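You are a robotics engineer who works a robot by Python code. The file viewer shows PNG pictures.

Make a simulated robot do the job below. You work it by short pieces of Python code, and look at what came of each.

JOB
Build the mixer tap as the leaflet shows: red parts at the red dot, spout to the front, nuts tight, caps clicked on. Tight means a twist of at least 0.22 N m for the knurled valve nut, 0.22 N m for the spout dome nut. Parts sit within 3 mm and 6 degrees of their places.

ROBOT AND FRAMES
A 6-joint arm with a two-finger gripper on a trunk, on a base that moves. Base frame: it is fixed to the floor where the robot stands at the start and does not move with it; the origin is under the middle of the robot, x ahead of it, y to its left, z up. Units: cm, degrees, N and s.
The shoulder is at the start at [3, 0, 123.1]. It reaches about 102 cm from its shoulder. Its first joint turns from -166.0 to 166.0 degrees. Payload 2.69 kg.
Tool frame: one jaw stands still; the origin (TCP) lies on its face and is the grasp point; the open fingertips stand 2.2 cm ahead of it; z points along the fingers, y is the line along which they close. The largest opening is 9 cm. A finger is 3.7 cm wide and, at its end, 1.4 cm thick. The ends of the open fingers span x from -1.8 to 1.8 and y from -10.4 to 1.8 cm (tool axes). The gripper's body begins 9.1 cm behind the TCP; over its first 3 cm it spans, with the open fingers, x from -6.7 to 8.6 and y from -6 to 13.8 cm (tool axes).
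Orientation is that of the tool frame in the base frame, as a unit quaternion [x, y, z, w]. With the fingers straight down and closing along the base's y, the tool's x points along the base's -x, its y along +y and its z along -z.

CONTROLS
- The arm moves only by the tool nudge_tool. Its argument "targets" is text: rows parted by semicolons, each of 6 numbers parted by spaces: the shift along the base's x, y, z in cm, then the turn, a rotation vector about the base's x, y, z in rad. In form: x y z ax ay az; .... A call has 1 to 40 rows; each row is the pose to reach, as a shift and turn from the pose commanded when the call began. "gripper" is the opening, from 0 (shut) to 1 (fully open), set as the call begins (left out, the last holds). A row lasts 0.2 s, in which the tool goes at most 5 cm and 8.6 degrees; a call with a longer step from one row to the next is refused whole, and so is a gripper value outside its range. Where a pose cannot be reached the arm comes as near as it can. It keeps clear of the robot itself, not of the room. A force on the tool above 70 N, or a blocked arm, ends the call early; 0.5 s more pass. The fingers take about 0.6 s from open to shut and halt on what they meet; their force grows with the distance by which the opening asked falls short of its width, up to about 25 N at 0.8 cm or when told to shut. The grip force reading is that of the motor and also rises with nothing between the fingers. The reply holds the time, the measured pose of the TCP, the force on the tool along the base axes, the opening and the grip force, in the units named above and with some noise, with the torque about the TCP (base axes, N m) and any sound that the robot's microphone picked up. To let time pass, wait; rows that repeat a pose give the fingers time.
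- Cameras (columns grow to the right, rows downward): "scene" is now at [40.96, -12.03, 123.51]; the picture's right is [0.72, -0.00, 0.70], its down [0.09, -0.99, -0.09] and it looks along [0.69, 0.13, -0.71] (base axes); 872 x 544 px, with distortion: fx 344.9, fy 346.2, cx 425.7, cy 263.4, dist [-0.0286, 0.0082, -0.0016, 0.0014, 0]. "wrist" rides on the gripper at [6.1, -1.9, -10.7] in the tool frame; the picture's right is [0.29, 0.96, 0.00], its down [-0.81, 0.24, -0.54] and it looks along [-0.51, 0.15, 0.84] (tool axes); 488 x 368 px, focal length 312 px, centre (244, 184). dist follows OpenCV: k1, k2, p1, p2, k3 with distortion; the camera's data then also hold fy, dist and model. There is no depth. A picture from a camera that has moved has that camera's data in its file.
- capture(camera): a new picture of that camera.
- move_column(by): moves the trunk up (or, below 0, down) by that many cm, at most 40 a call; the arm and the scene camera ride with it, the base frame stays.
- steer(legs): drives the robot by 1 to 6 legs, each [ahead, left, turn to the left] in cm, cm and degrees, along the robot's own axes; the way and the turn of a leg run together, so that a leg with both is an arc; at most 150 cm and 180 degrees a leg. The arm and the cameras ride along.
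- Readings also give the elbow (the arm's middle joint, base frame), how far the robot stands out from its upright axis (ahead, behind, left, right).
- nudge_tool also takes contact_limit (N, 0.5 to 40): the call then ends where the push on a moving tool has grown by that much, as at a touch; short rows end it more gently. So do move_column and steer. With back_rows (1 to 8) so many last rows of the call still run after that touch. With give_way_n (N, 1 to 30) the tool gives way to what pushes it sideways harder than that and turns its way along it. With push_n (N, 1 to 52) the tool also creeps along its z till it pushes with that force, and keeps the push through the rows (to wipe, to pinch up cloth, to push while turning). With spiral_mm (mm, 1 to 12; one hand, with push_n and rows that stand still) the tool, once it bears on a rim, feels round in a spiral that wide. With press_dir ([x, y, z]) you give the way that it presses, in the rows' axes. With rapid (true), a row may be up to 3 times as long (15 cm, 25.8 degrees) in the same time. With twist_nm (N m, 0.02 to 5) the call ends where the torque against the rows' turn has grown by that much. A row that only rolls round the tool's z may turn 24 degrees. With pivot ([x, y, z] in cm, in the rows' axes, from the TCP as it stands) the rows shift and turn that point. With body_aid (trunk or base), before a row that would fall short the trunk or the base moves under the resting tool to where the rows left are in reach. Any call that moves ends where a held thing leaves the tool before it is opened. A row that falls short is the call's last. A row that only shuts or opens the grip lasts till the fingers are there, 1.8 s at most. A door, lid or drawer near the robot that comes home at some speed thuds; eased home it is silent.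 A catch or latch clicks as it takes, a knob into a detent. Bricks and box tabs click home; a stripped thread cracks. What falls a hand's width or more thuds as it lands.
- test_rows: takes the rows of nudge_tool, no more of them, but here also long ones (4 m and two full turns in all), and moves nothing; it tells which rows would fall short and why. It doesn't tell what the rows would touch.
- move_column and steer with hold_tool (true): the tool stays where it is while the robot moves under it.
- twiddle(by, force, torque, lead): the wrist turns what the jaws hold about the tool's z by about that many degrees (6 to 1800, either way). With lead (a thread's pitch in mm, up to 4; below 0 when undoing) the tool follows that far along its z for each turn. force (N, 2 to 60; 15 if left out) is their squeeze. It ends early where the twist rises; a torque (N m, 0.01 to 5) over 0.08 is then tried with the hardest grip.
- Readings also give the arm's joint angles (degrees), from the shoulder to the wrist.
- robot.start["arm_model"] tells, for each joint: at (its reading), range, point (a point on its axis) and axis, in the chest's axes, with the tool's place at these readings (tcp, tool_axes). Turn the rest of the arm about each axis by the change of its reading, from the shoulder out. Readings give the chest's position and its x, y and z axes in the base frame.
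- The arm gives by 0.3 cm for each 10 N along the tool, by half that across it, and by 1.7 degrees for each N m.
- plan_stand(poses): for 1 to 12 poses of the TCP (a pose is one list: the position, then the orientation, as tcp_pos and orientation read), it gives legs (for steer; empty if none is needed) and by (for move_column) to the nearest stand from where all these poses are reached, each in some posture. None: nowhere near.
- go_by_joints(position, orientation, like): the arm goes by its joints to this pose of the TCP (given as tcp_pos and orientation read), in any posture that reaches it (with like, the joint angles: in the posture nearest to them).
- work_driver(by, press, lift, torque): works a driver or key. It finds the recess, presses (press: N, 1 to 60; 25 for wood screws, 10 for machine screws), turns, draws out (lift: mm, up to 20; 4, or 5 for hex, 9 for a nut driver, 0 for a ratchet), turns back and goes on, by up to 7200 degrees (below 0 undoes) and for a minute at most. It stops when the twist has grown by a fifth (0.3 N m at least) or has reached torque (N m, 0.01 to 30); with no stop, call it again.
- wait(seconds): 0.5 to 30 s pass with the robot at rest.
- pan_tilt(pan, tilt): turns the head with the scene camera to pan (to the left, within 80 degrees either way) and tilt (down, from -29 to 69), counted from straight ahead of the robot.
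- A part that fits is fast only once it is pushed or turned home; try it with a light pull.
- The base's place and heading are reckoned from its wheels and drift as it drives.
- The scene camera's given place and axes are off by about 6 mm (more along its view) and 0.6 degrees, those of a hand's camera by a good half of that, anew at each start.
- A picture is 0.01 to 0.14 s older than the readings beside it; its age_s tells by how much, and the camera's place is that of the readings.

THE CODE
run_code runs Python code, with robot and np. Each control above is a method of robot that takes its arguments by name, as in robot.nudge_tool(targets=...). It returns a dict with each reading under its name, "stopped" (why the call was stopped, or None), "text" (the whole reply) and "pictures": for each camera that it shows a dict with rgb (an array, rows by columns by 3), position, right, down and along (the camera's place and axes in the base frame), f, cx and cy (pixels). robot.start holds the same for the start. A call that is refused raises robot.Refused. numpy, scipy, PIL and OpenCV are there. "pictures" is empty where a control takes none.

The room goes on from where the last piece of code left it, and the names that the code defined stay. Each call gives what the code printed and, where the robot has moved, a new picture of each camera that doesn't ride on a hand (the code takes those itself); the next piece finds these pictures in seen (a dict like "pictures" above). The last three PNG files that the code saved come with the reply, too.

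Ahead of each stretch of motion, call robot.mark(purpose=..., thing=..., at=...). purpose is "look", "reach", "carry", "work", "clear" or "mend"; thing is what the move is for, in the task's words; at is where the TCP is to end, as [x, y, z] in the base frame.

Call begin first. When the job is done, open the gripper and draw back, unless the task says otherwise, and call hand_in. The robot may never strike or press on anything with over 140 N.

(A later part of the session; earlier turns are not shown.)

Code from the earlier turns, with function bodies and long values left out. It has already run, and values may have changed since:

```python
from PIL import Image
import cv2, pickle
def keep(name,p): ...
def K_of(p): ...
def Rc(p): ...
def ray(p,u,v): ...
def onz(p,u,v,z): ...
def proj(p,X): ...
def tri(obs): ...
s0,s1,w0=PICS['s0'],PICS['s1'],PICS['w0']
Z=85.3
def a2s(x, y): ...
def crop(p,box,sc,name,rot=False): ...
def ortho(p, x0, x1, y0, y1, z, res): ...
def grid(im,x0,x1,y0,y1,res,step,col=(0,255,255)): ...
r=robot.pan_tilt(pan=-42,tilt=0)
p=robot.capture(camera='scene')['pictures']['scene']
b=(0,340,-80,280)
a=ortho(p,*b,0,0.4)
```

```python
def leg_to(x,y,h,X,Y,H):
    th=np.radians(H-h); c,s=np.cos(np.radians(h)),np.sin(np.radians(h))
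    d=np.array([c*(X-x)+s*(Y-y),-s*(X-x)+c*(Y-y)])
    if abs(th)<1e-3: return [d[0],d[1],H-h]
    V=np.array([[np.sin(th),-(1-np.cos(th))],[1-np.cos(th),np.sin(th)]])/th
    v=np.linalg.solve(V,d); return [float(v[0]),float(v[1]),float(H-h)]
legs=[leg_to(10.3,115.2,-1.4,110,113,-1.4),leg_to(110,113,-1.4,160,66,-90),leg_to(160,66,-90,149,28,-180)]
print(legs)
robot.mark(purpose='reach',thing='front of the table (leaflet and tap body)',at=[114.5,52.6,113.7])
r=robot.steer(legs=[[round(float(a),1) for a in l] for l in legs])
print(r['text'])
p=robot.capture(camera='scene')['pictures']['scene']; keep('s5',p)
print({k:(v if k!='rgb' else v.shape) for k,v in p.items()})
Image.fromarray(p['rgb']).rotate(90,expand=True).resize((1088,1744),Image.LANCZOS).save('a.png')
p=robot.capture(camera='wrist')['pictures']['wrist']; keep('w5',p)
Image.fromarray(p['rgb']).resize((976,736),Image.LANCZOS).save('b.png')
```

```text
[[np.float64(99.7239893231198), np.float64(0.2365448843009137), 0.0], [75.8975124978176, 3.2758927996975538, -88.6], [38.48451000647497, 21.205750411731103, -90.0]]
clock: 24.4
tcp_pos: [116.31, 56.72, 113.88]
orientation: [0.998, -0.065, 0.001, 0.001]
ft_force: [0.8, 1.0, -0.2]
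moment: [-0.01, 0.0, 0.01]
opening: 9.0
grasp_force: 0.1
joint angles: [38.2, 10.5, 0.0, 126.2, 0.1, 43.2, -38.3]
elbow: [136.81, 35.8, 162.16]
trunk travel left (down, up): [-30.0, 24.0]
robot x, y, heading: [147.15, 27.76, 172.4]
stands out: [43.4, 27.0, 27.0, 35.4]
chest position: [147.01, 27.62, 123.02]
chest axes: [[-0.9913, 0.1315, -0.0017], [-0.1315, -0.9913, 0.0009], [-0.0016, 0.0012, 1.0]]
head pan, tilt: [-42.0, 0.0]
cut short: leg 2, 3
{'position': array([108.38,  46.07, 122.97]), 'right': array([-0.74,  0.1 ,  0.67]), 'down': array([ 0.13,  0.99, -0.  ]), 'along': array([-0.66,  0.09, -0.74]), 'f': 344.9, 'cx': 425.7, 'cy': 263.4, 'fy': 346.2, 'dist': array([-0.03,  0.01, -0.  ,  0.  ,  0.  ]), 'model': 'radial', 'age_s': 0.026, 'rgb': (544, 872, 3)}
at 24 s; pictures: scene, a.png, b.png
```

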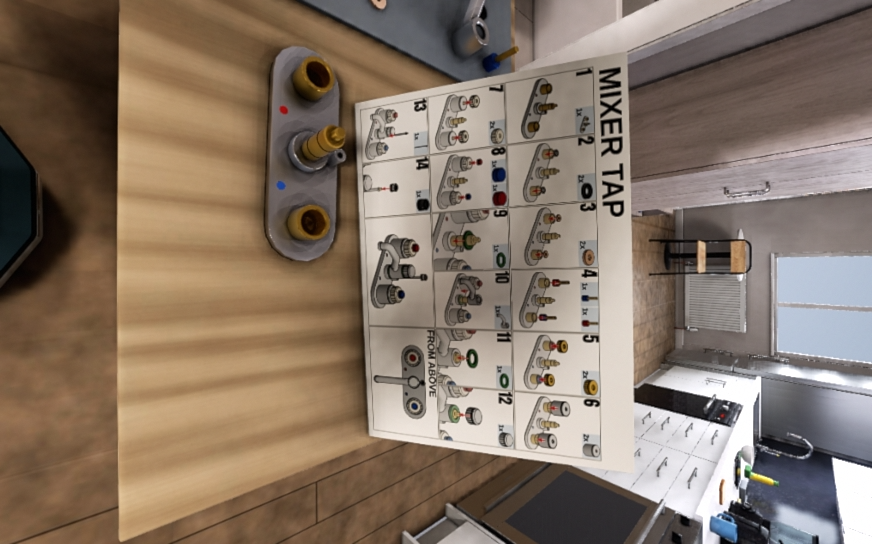

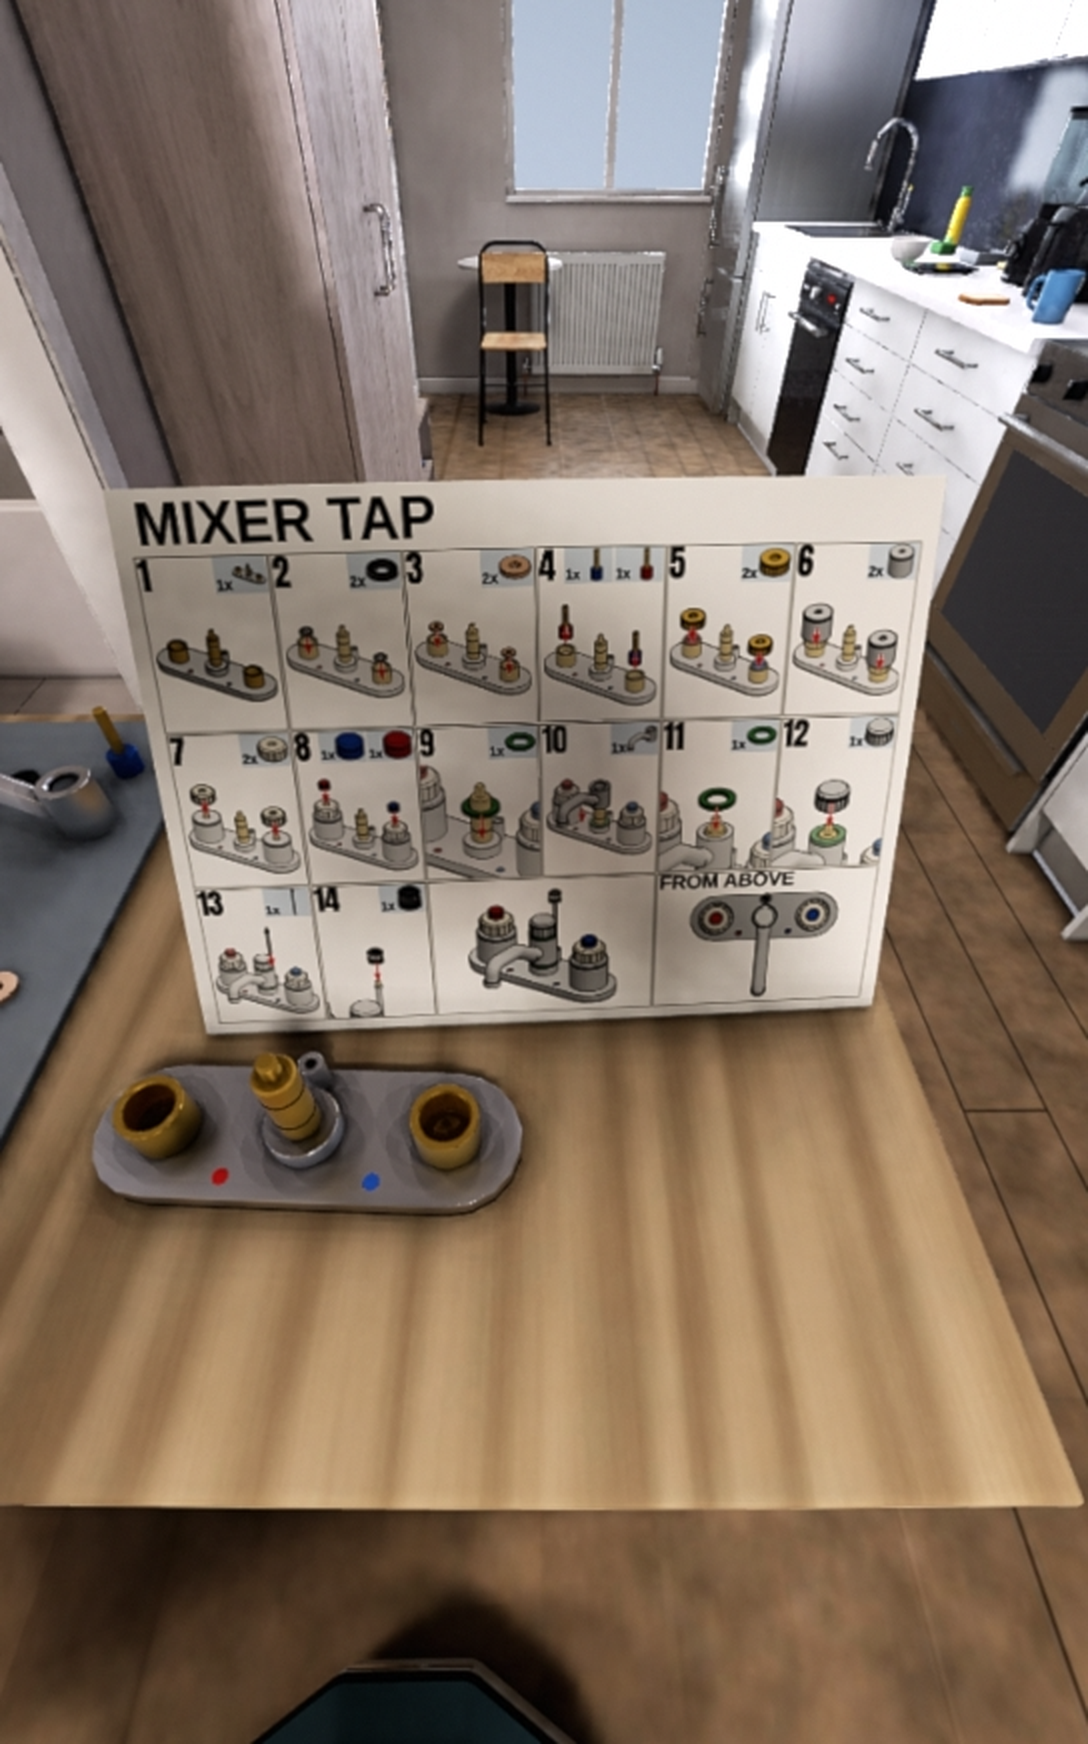

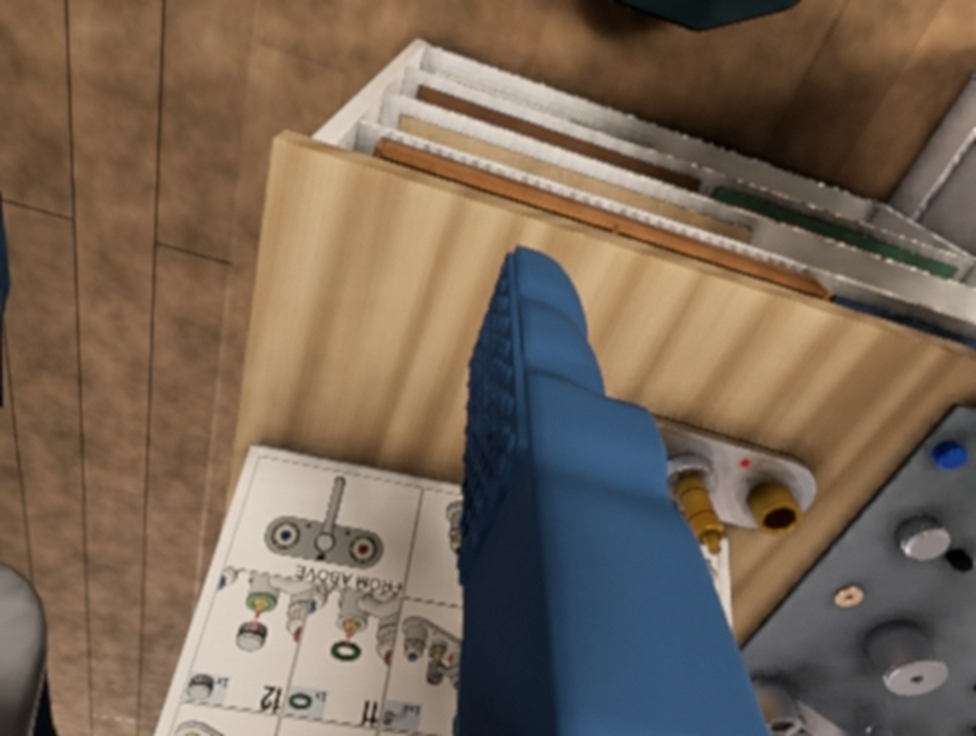

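```python
print(r['stopped'], [k for k in r.keys()])
def cap(cam,n=4,name=None):
    ps=[robot.capture(camera=cam)['pictures'][cam] for i in range(n)]
    p=dict(ps[-1]); p['rgb']=np.clip(np.mean([q['rgb'].astype(float) for q in ps],0)+0.5,0,255).astype(np.uint8)
    for k in ('position','right','down','along'): p[k]=np.mean([q[k] for q in ps],0)
    if name: keep(name,p)
    return p
s5=cap('scene',6,'s5')
src=np.float32([a2s(107,491),a2s(945,477),a2s(873,1006),a2s(208,1035)])
W,H=2100,1480
M=cv2.getPerspectiveTransform(src,np.float32([[0,0],[W,0],[W,H],[0,H]]))
im=cv2.warpPerspective(s5['rgb'],M,(W,H),flags=cv2.INTER_LANCZOS4)
Image.fromarray(im).save('a.png')
crop(s5,(250,30,370,280),7,'b.png',True)
for n,(x,y),z in [('tab front right',(1083,1503),Z),('tab front left',(0,1503),Z),('leaf bl',(208,1035),Z),('leaf br',(873,1006),Z),('mat edge',(0,1160),Z),('mat corner',(140,716),Z)]:
    print(n,onz(s5,*a2s(x,y),z))
```

```text
None ['stopped', 'text', 'clock', 'tcp_pos', 'orientation', 'ft_force', 'moment', 'opening', 'grasp_force', 'joint angles', 'elbow', 'trunk travel left (down, up)', 'robot x, y, heading', 'stands out', 'chest position', 'chest axes', 'head pan, tilt', 'cut short', 'pictures']
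tab front right [111.77  68.82  85.3 ]
tab front left [105.74  24.5   85.3 ]
leaf bl [84.08 29.33 85.3 ]
leaf br [87.6  71.19 85.3 ]
mat edge [90.71 19.26 85.3 ]
mat corner [47.41 16.77 85.3 ]
at 24 s; pictures: b.png
```

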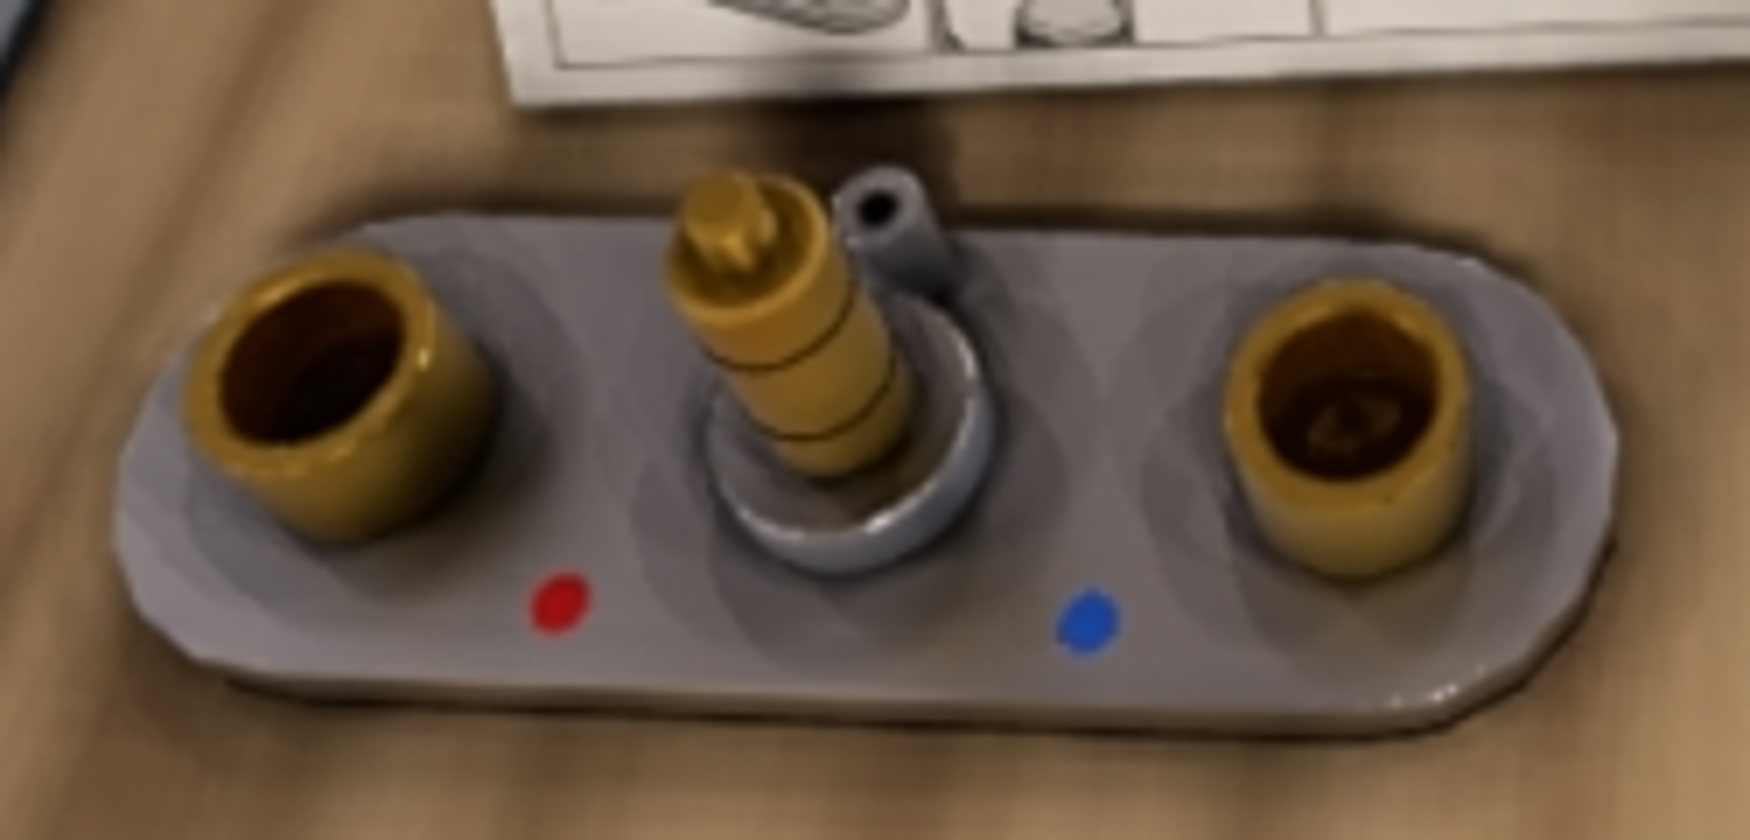

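View /workdir/runs/start0/a.png

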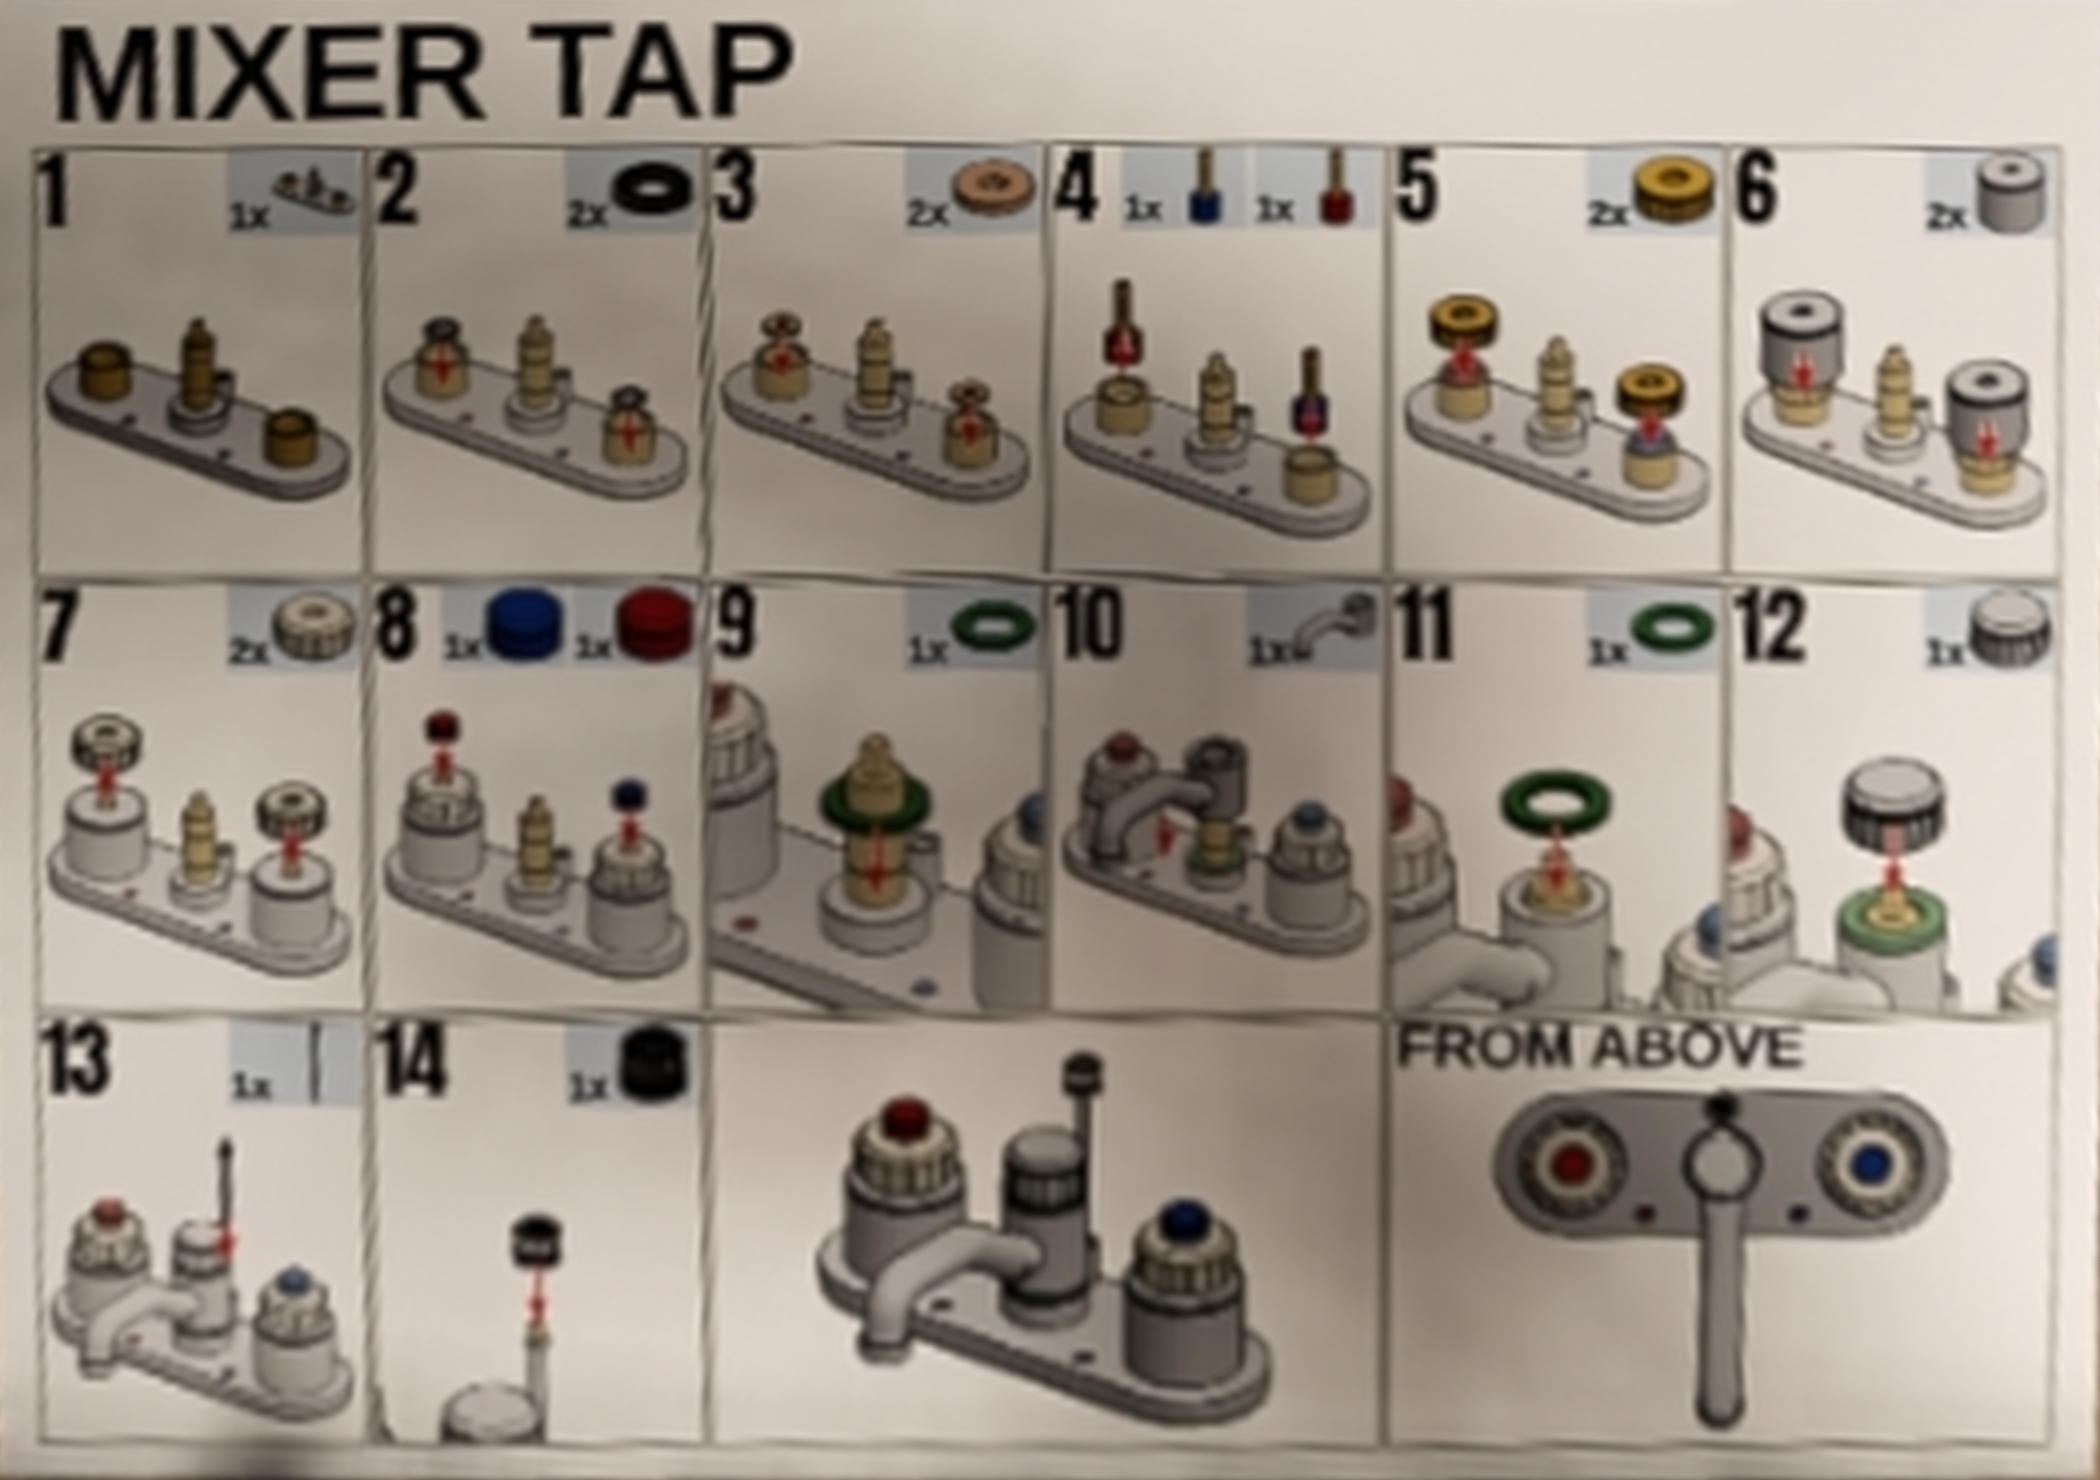

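```python
from scipy.spatial.transform import Rotation as Rot
ST=dict(r)
def Rt(st=None): return Rot.from_quat((st or ST)['orientation'])
def fmt(rows): return '; '.join(' '.join('%.4f'%v for v in row) for row in rows)
def Rdown(yaw):  # tool pointing down; yaw = azimuth (deg) of the tool's +x (camera side) in base frame
    a=np.radians(yaw); x=np.array([np.cos(a),np.sin(a),0]); z=np.array([0,0,-1.]); return Rot.from_matrix(np.stack([x,np.cross(z,x),z],1))
def rel(P,R,st=None):
    st=st or ST
    return list(np.array(P)-st['tcp_pos'])+list((R*Rt(st).inv()).as_rotvec())
print(Rt().as_matrix())
bx,by,bh=ST['robot x, y, heading']
def rob2base(a,l,z):
    h=np.radians(bh); return np.array([bx+a*np.cos(h)-l*np.sin(h),by+a*np.sin(h)+l*np.cos(h),z])
t=robot.test_rows(targets=fmt([rel(rob2base(45,-25,100),Rdown(bh+180))])); print(t)
t=robot.test_rows(targets=fmt([rel(rob2base(45,-12,100),Rdown(bh+180))])); print(t['text'])
t=robot.test_rows(targets=fmt([rel(rob2base(45,-25,90),Rdown(bh+180)),rel(rob2base(45,10,90),Rdown(bh+180))])); print(t['text'])
t=robot.test_rows(targets=fmt([rel(rob2base(45,-25,90),Rdown(bh+180)),rel(rob2base(80,20,88),Rdown(bh+180))])); print(t['text'])
```

```text
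[[ 0.99 -0.13  0.  ]
 [-0.13 -0.99 -0.  ]
 [ 0.    0.   -1.  ]]
{'stopped': None, 'text': 'every row is in reach', 'every row is in reach': '', 'pictures': {}}
every row is in reach
every row is in reach
would fall short: row 2 (row 2: the arm is stretched; short by 2.5 cm and 0.0 degrees; no clear posture reaches the last pose from here; it does with the base 10.0 cm ahead and 0.0 to the left; it does with the tool turned by [-18.0, 24.0, 0.0] degrees about the base axes; with body_aid the robot looks for a place from which the rows are in reach)
at 24 s; pictures: scene
```

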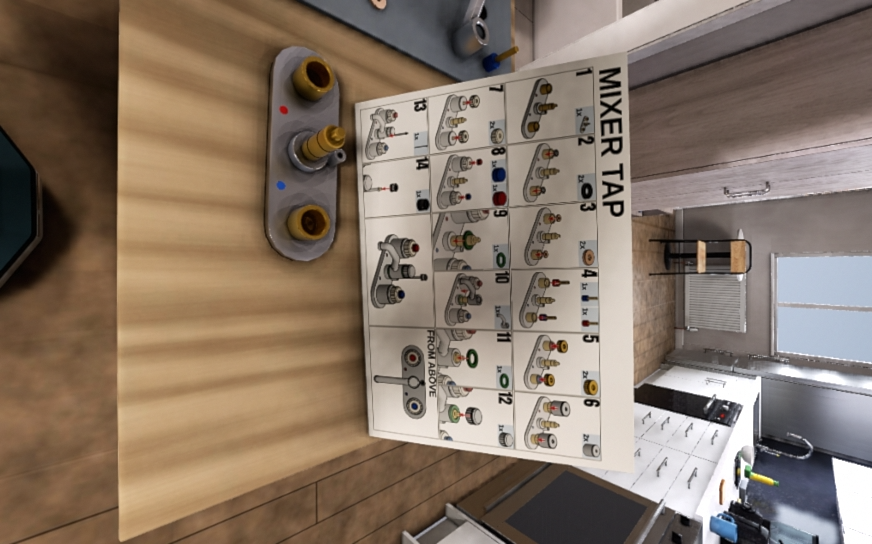

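```python
for P in [(38,-12,115),(38,-12,125),(38,-5,113),(36,-12,100),(36,-12,90),(36,0,90),(30,0,90),(30,15,90),(45,-12,110),(50,-20,110),(50,-30,110)]:
    t=robot.test_rows(targets=fmt([rel(rob2base(*P),Rdown(bh+180))])); print(P,t['text'][:300])
for a in (74,76,78,80):
    for z in (88,100):
        t=robot.test_rows(targets=fmt([rel(rob2base(50,-25,z),Rdown(bh+180)),rel(rob2base(a,20,z),Rdown(bh+180))])); print(a,z,t['text'][:120])
```

```text
(38, -12, 115) every row is in reach
(38, -12, 125) every row is in reach
(38, -5, 113) every row is in reach
(36, -12, 100) every row is in reach
(36, -12, 90) every row is in reach
(36, 0, 90) every row is in reach
(30, 0, 90) would fall short: row 1 (row 1: joint 3 at its end (1 is at the shoulder); short by 12.4 cm and 0.0 degrees; the last pose is in reach with the trunk moved by 5.0 cm; with body_aid the robot looks for a place from which the rows are in reach)
(30, 15, 90) would fall short: row 1 (row 1: joint 3 at its end (1 is at the shoulder); short by 24.2 cm and 0.0 degrees; another posture of the arm reaches the last pose; with body_aid the robot looks for a place from which the rows are in reach)
(45, -12, 110) every row is in reach
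(50, -20, 110) every row is in reach
(50, -30, 110) every row is in reach
74 88 every row is in reach
74 100 every row is in reach
76 88 every row is in reach
76 100 every row is in reach
78 88 every row is in reach
78 100 every row is in reach
80 88 would fall short: row 2 (row 2: the arm is stretched; short by 2.7 cm and 0.0 degrees; no clear posture reaches the last
80 100 would fall short: row 2 (row 2: the arm is stretched; short by 1.6 cm and 0.0 degrees; no clear posture reaches the last
at 24 s; pictures: scene
```

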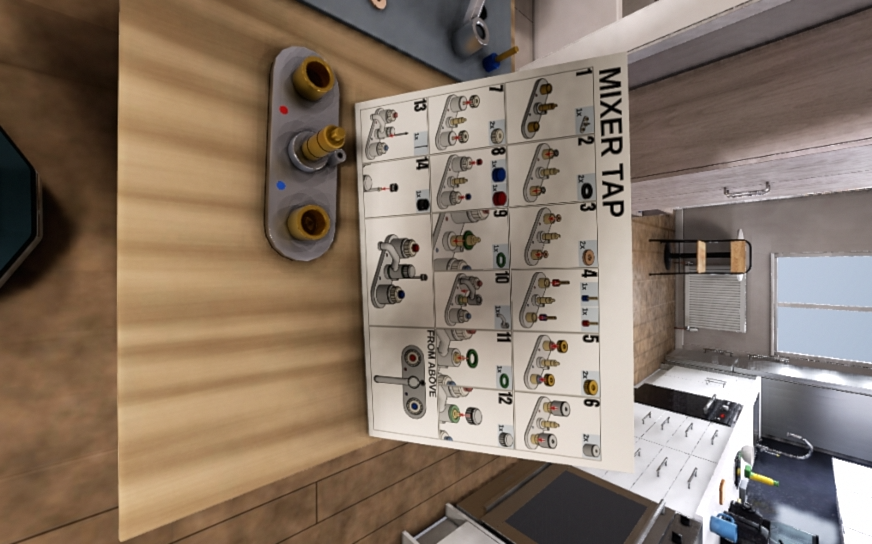

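```python
old={}
for n,(u,v),z in [('sealA',(331,211),85.7),('sealB',(443,299),85.7),('washA',(448,186),85.7),('washB',(481.5,326),85.7),
 ('cartB',(324,138),86.5),('cartR',(333,355),86.5),('nutA',(283.5,421),87.2),('nutB',(463,381),87.2),('shrA',(328.5,298),90),('shrB',(449,225),90),
 ('hanA',(391,421),87.4),('hanB',(508.5,320),87.4),('capB',(509,193),86.6),('capR',(480,294),86.6),('ringA',(508,265),86),('ringB',(510,359),86),
 ('spout',(387,153),89.5),('dome',(487,200),87.5),('rod',(362,374),85.6),('knob',(478,229),86)]:
    old[n]=onz(s0,u,v,z); print(n,old[n])
# leaflet: rectangle with bottom on the table
from scipy.optimize import least_squares
bl=onz(s5,*a2s(208,1035),85.5); br=onz(s5,*a2s(873,1006),85.5)
e=(br-bl)/np.linalg.norm(br-bl); nrm=np.cross(e,[0,0,1])
def f(q):
    up=np.array([0,0,1])*q[1]-nrm*q[0]
    return (proj(s5,[bl+up,br+up])-np.array([a2s(107,491),a2s(945,477)])).ravel()
q=least_squares(f,[10,25]); print(bl,br,nrm,q.x,q.fun, np.degrees(np.arctan2(q.x[0],q.x[1])))
```

```text
sealA [61.49 -0.18 85.7 ]
sealB [ 81.75 -10.61  85.7 ]
washA [83.19  8.5  85.7 ]
washB [ 91.84 -15.24  85.7 ]
cartB [59.73  8.45 86.5 ]
cartR [ 61.93 -17.49  86.5 ]
nutA [ 56.08 -23.5   87.2 ]
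nutB [ 84.68 -23.54  87.2 ]
shrA [ 59.22 -10.99  90.  ]
shrB [78.53  0.19 90.  ]
hanA [ 69.97 -26.4   87.4 ]
hanB [ 98.02 -14.29  87.4 ]
capB [100.9   11.27  86.6 ]
capR [90.37 -9.6  86.6 ]
ringA [100.63  -3.53  86.  ]
ringB [100.38 -21.84  86.  ]
spout [67.12  7.9  89.5 ]
dome [91.87  7.57 87.5 ]
rod [ 66.64 -20.36  85.6 ]
knob [90.96  2.25 86.  ]
[84.21 29.42 85.5 ] [87.72 71.06 85.5 ] [ 1.   -0.08  0.  ] [15.09 25.81] [ 0.19  0.13 -0.19  0.12] 30.310801065715573
at 24 s; pictures: none, as the robot has not moved
```

```python
robot.mark(purpose='reach',thing='work stand between the mat and the tap body',at=[101.5,30,113.7])
r=robot.steer(legs=[[11,28,0]]); ST=dict(r)
print(r['text'])
s6=cap('scene',4,'s6'); w6=cap('wrist',4,'w6')
print({k:(v if k!='rgb' else v.shape) for k,v in s6.items()})
Image.fromarray(s6['rgb']).rotate(90,expand=True).resize((1088,1744),Image.LANCZOS).save('c.png')
Image.fromarray(w6['rgb']).resize((976,736),Image.LANCZOS).save('d.png')
```

```text
clock: 26.8
tcp_pos: [101.58, 30.11, 113.78]
orientation: [0.998, -0.066, 0.001, 0.001]
ft_force: [-0.9, -0.1, -0.1]
moment: [-0.02, 0.01, 0.04]
opening: 9.0
grasp_force: 0.1
joint angles: [38.1, 10.6, 0.0, 126.2, 0.0, 43.3, -38.1]
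elbow: [121.88, 9.36, 162.12]
trunk travel left (down, up): [-30.0, 24.0]
robot x, y, heading: [132.7, 1.02, 172.6]
stands out: [43.5, 27.0, 27.0, 35.4]
chest position: [132.3, 1.1, 123.15]
chest axes: [[-0.991, 0.1341, -0.002], [-0.1341, -0.991, 0.001], [-0.0018, 0.0012, 1.0]]
head pan, tilt: [-42.0, 0.0]
{'position': array([ 93.6 ,  19.57, 122.92]), 'right': array([-0.74,  0.1 ,  0.67]), 'down': array([ 0.13,  0.99, -0.  ]), 'along': array([-0.66,  0.09, -0.74]), 'f': 344.9, 'cx': 425.7, 'cy': 263.4, 'fy': 346.2, 'dist': array([-0.03,  0.01, -0.  ,  0.  ,  0.  ]), 'model': 'radial', 'age_s': 0.031, 'rgb': (544, 872, 3)}
at 27 s; pictures: scene, c.png, d.png
```

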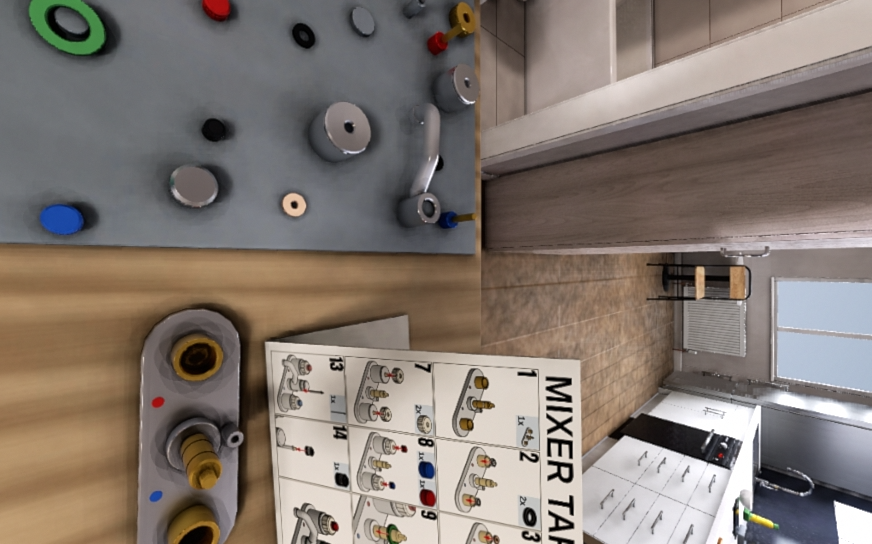

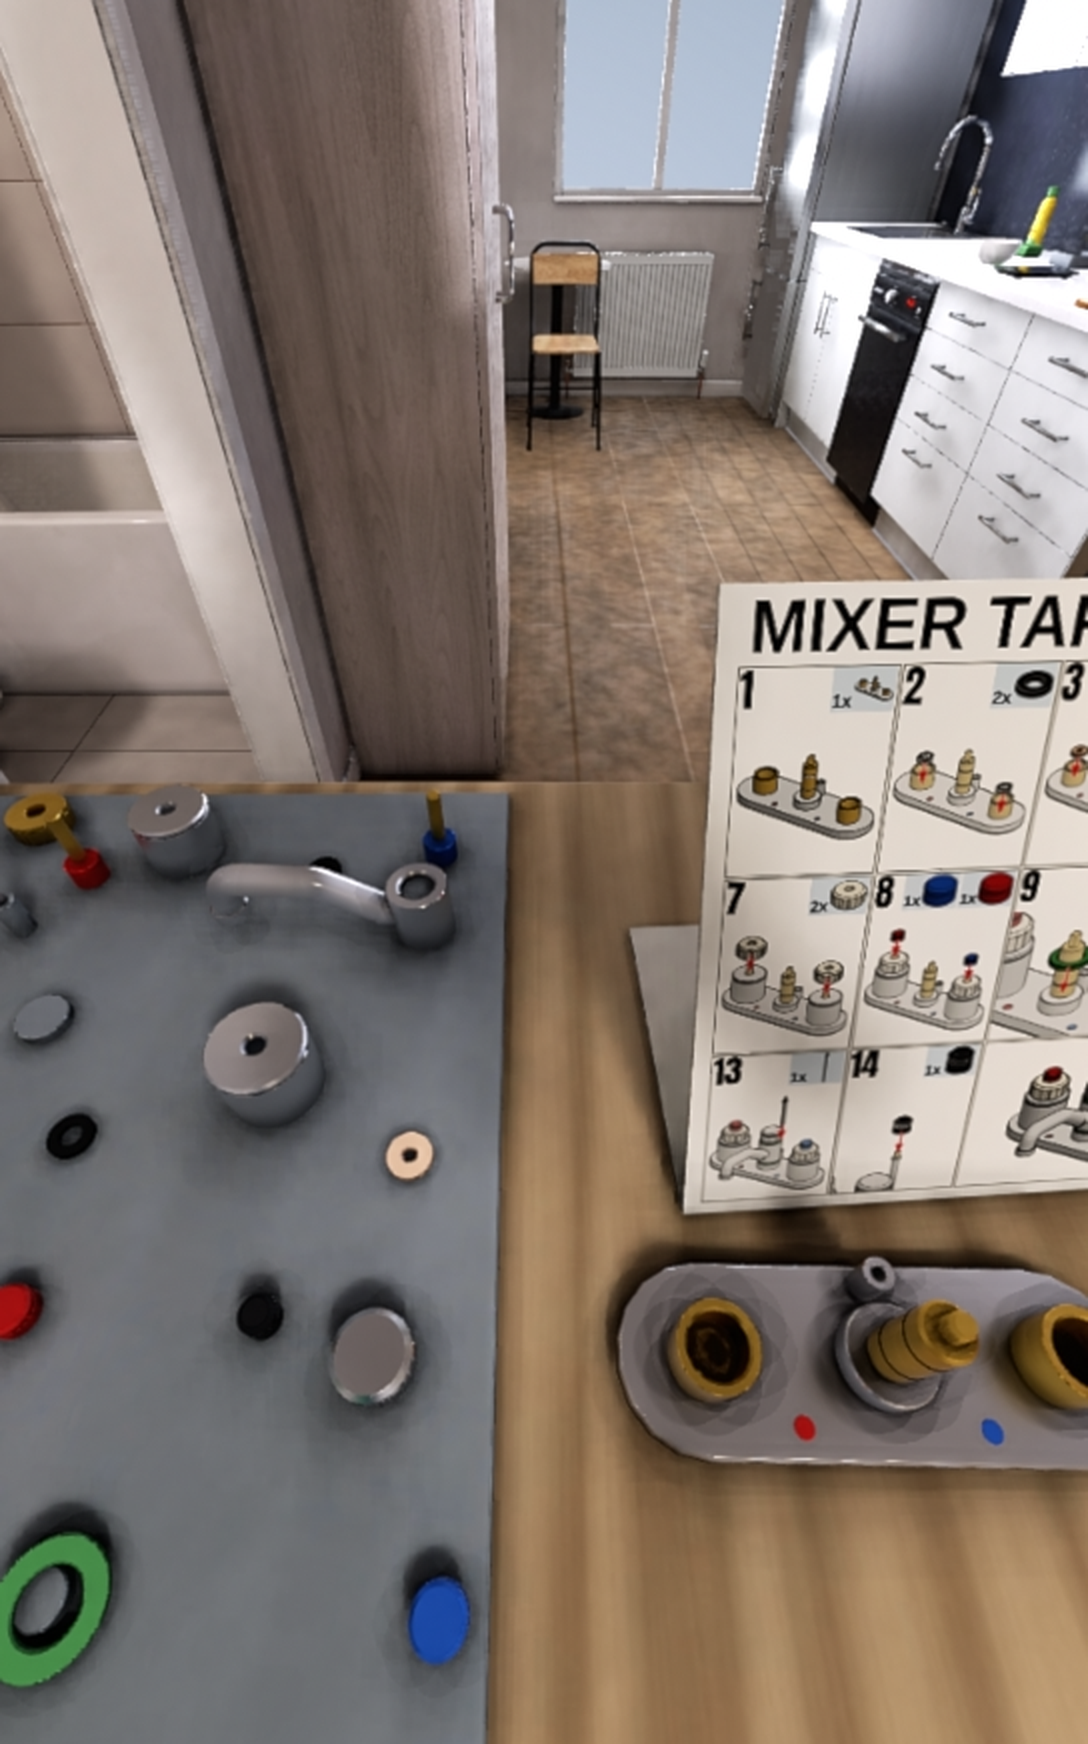

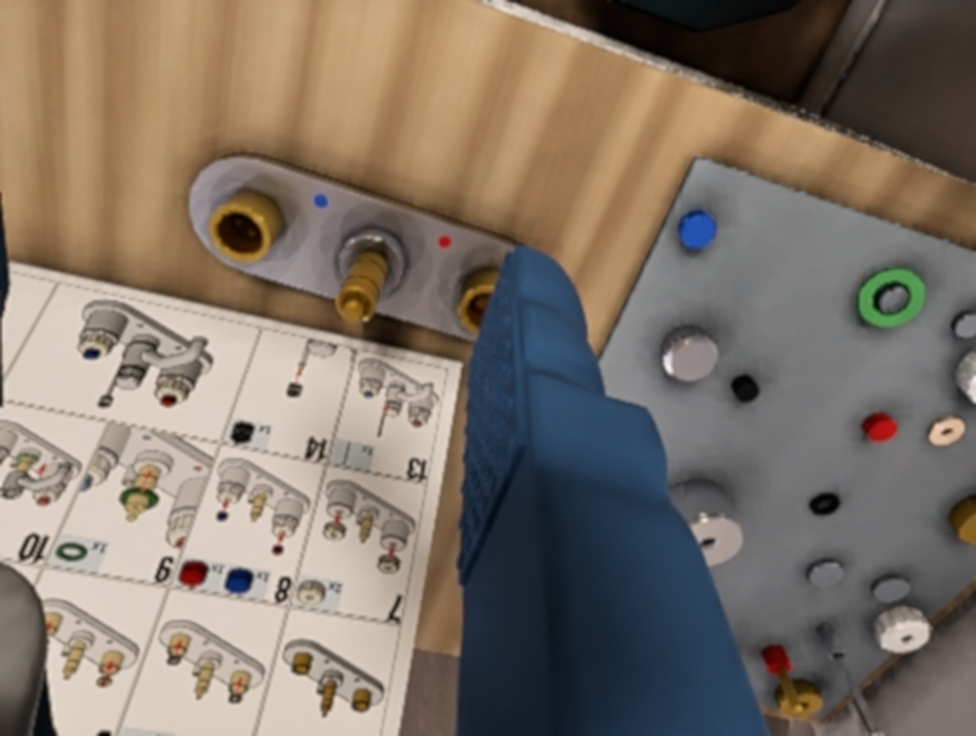

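```python
pts={'capB':((62,219),(349,115)),'dome':((194,187),(345,178)),'knob':((213,130),(372.5,194.5)),'capR':((216,7),(440,214)),'sealB':((303.5,35),(412,251.5)),
'reddot':((158,402),(222.5,120.5)),'bluedot':((156,496),(160.5,100.5)),'posttop':((204,481),(177.5,155)),'pad':((363,21),(413,286.5)),'shrB':((349.5,127),(354.5,271.5)),'ringA':((68,25),(445.5,149))}
new={}
for n,(a,b) in pts.items():
    new[n],e=tri([(s6,*a),(w6,*b)]); print(n,new[n],e)
ks=[k for k in new if k in old]
A=np.array([old[k][:2] for k in ks]);B=np.array([new[k][:2] for k in ks])
def rigid2(A,B):
    ca,cb=A.mean(0),B.mean(0);H=(A-ca).T@(B-cb);th=np.arctan2(H[0,1]-H[1,0],H[0,0]+H[1,1])
    R=np.array([[np.cos(th),-np.sin(th)],[np.sin(th),np.cos(th)]]);return R,cb-R@ca,np.degrees(th)
R2,t2,th=rigid2(A,B);print(th,t2,(A@R2.T+t2-B))
M={k:np.r_[R2@v[:2]+t2,v[2]] for k,v in old.items()}
for k,v in M.items(): print(k,v)
print('wall pts',R2@np.array([55,-32.])+t2,R2@np.array([105,-32.5])+t2)
crop(s6,(120,290,280,544),6,'c.png',True)
crop(w6,(80,60,270,180),8,'d.png')
```

```text
capB [96.46 16.02 87.01] [0.10654719747808786, 0.10654719747810597]
dome [87.97 13.8  87.72] [0.1480893749018715, 0.14808937490187096]
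knob [85.74  8.73 87.34] [0.22307173316025922, 0.22307173316027265]
capR [84.35 -1.92 88.1 ] [0.1593243317520913, 0.15932433175207789]
sealB [75.65 -2.38 86.94] [0.329583818303396, 0.3295838183033947]
reddot [92.97 31.57 86.24] [0.04941802341659249, 0.04941802341659646]
bluedot [94.3  39.5  86.11] [0.02966604601648773, 0.029666046016491893]
posttop [91.35 35.82 93.98] [0.11539260348829841, 0.11539260348830868]
pad [67.94 -6.   87.32] [0.3417146711167975, 0.3417146711167751]
shrB [73.47  8.02 90.64] [0.28763960090096213, 0.2876396009009577]
ringA [94.26  2.44 87.89] [0.1070571256410454, 0.1070571256410515]
-6.850192842338244 [-4.61 17.56] [[ 0.45  0.69]
 [-0.46  0.31]
 [ 0.23  0.21]
 [-0.38 -0.83]
 [-0.36 -0.35]
 [-0.09  0.35]
 [ 0.62 -0.39]]
sealA [56.42 10.04 85.7 ]
sealB [75.29 -2.72 85.7 ]
washA [79.   16.07 85.7 ]
washB [84.75 -8.52 85.7 ]
cartB [55.7  18.82 86.5 ]
cartR [54.8  -7.19 86.5 ]
nutA [ 48.27 -12.46  87.2 ]
nutB [ 76.66 -15.91  87.2 ]
shrA [52.87 -0.42 90.  ]
shrB [73.38  8.38 90.  ]
hanA [ 61.71 -17.    87.4 ]
hanB [91.   -8.33 87.4 ]
capB [96.91 16.71 86.6 ]
capR [83.97 -2.75 86.6 ]
ringA [94.88  2.05 86.  ]
ringB [ 92.45 -16.1   86.  ]
spout [62.98 17.39 89.5 ]
dome [87.5  14.11 87.5 ]
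rod [ 59.12 -10.6   85.6 ]
knob [85.97  8.94 86.  ]
wall pts [ 46.18 -20.77] [ 95.76 -27.23]
at 27 s; pictures: c.png, d.png
```

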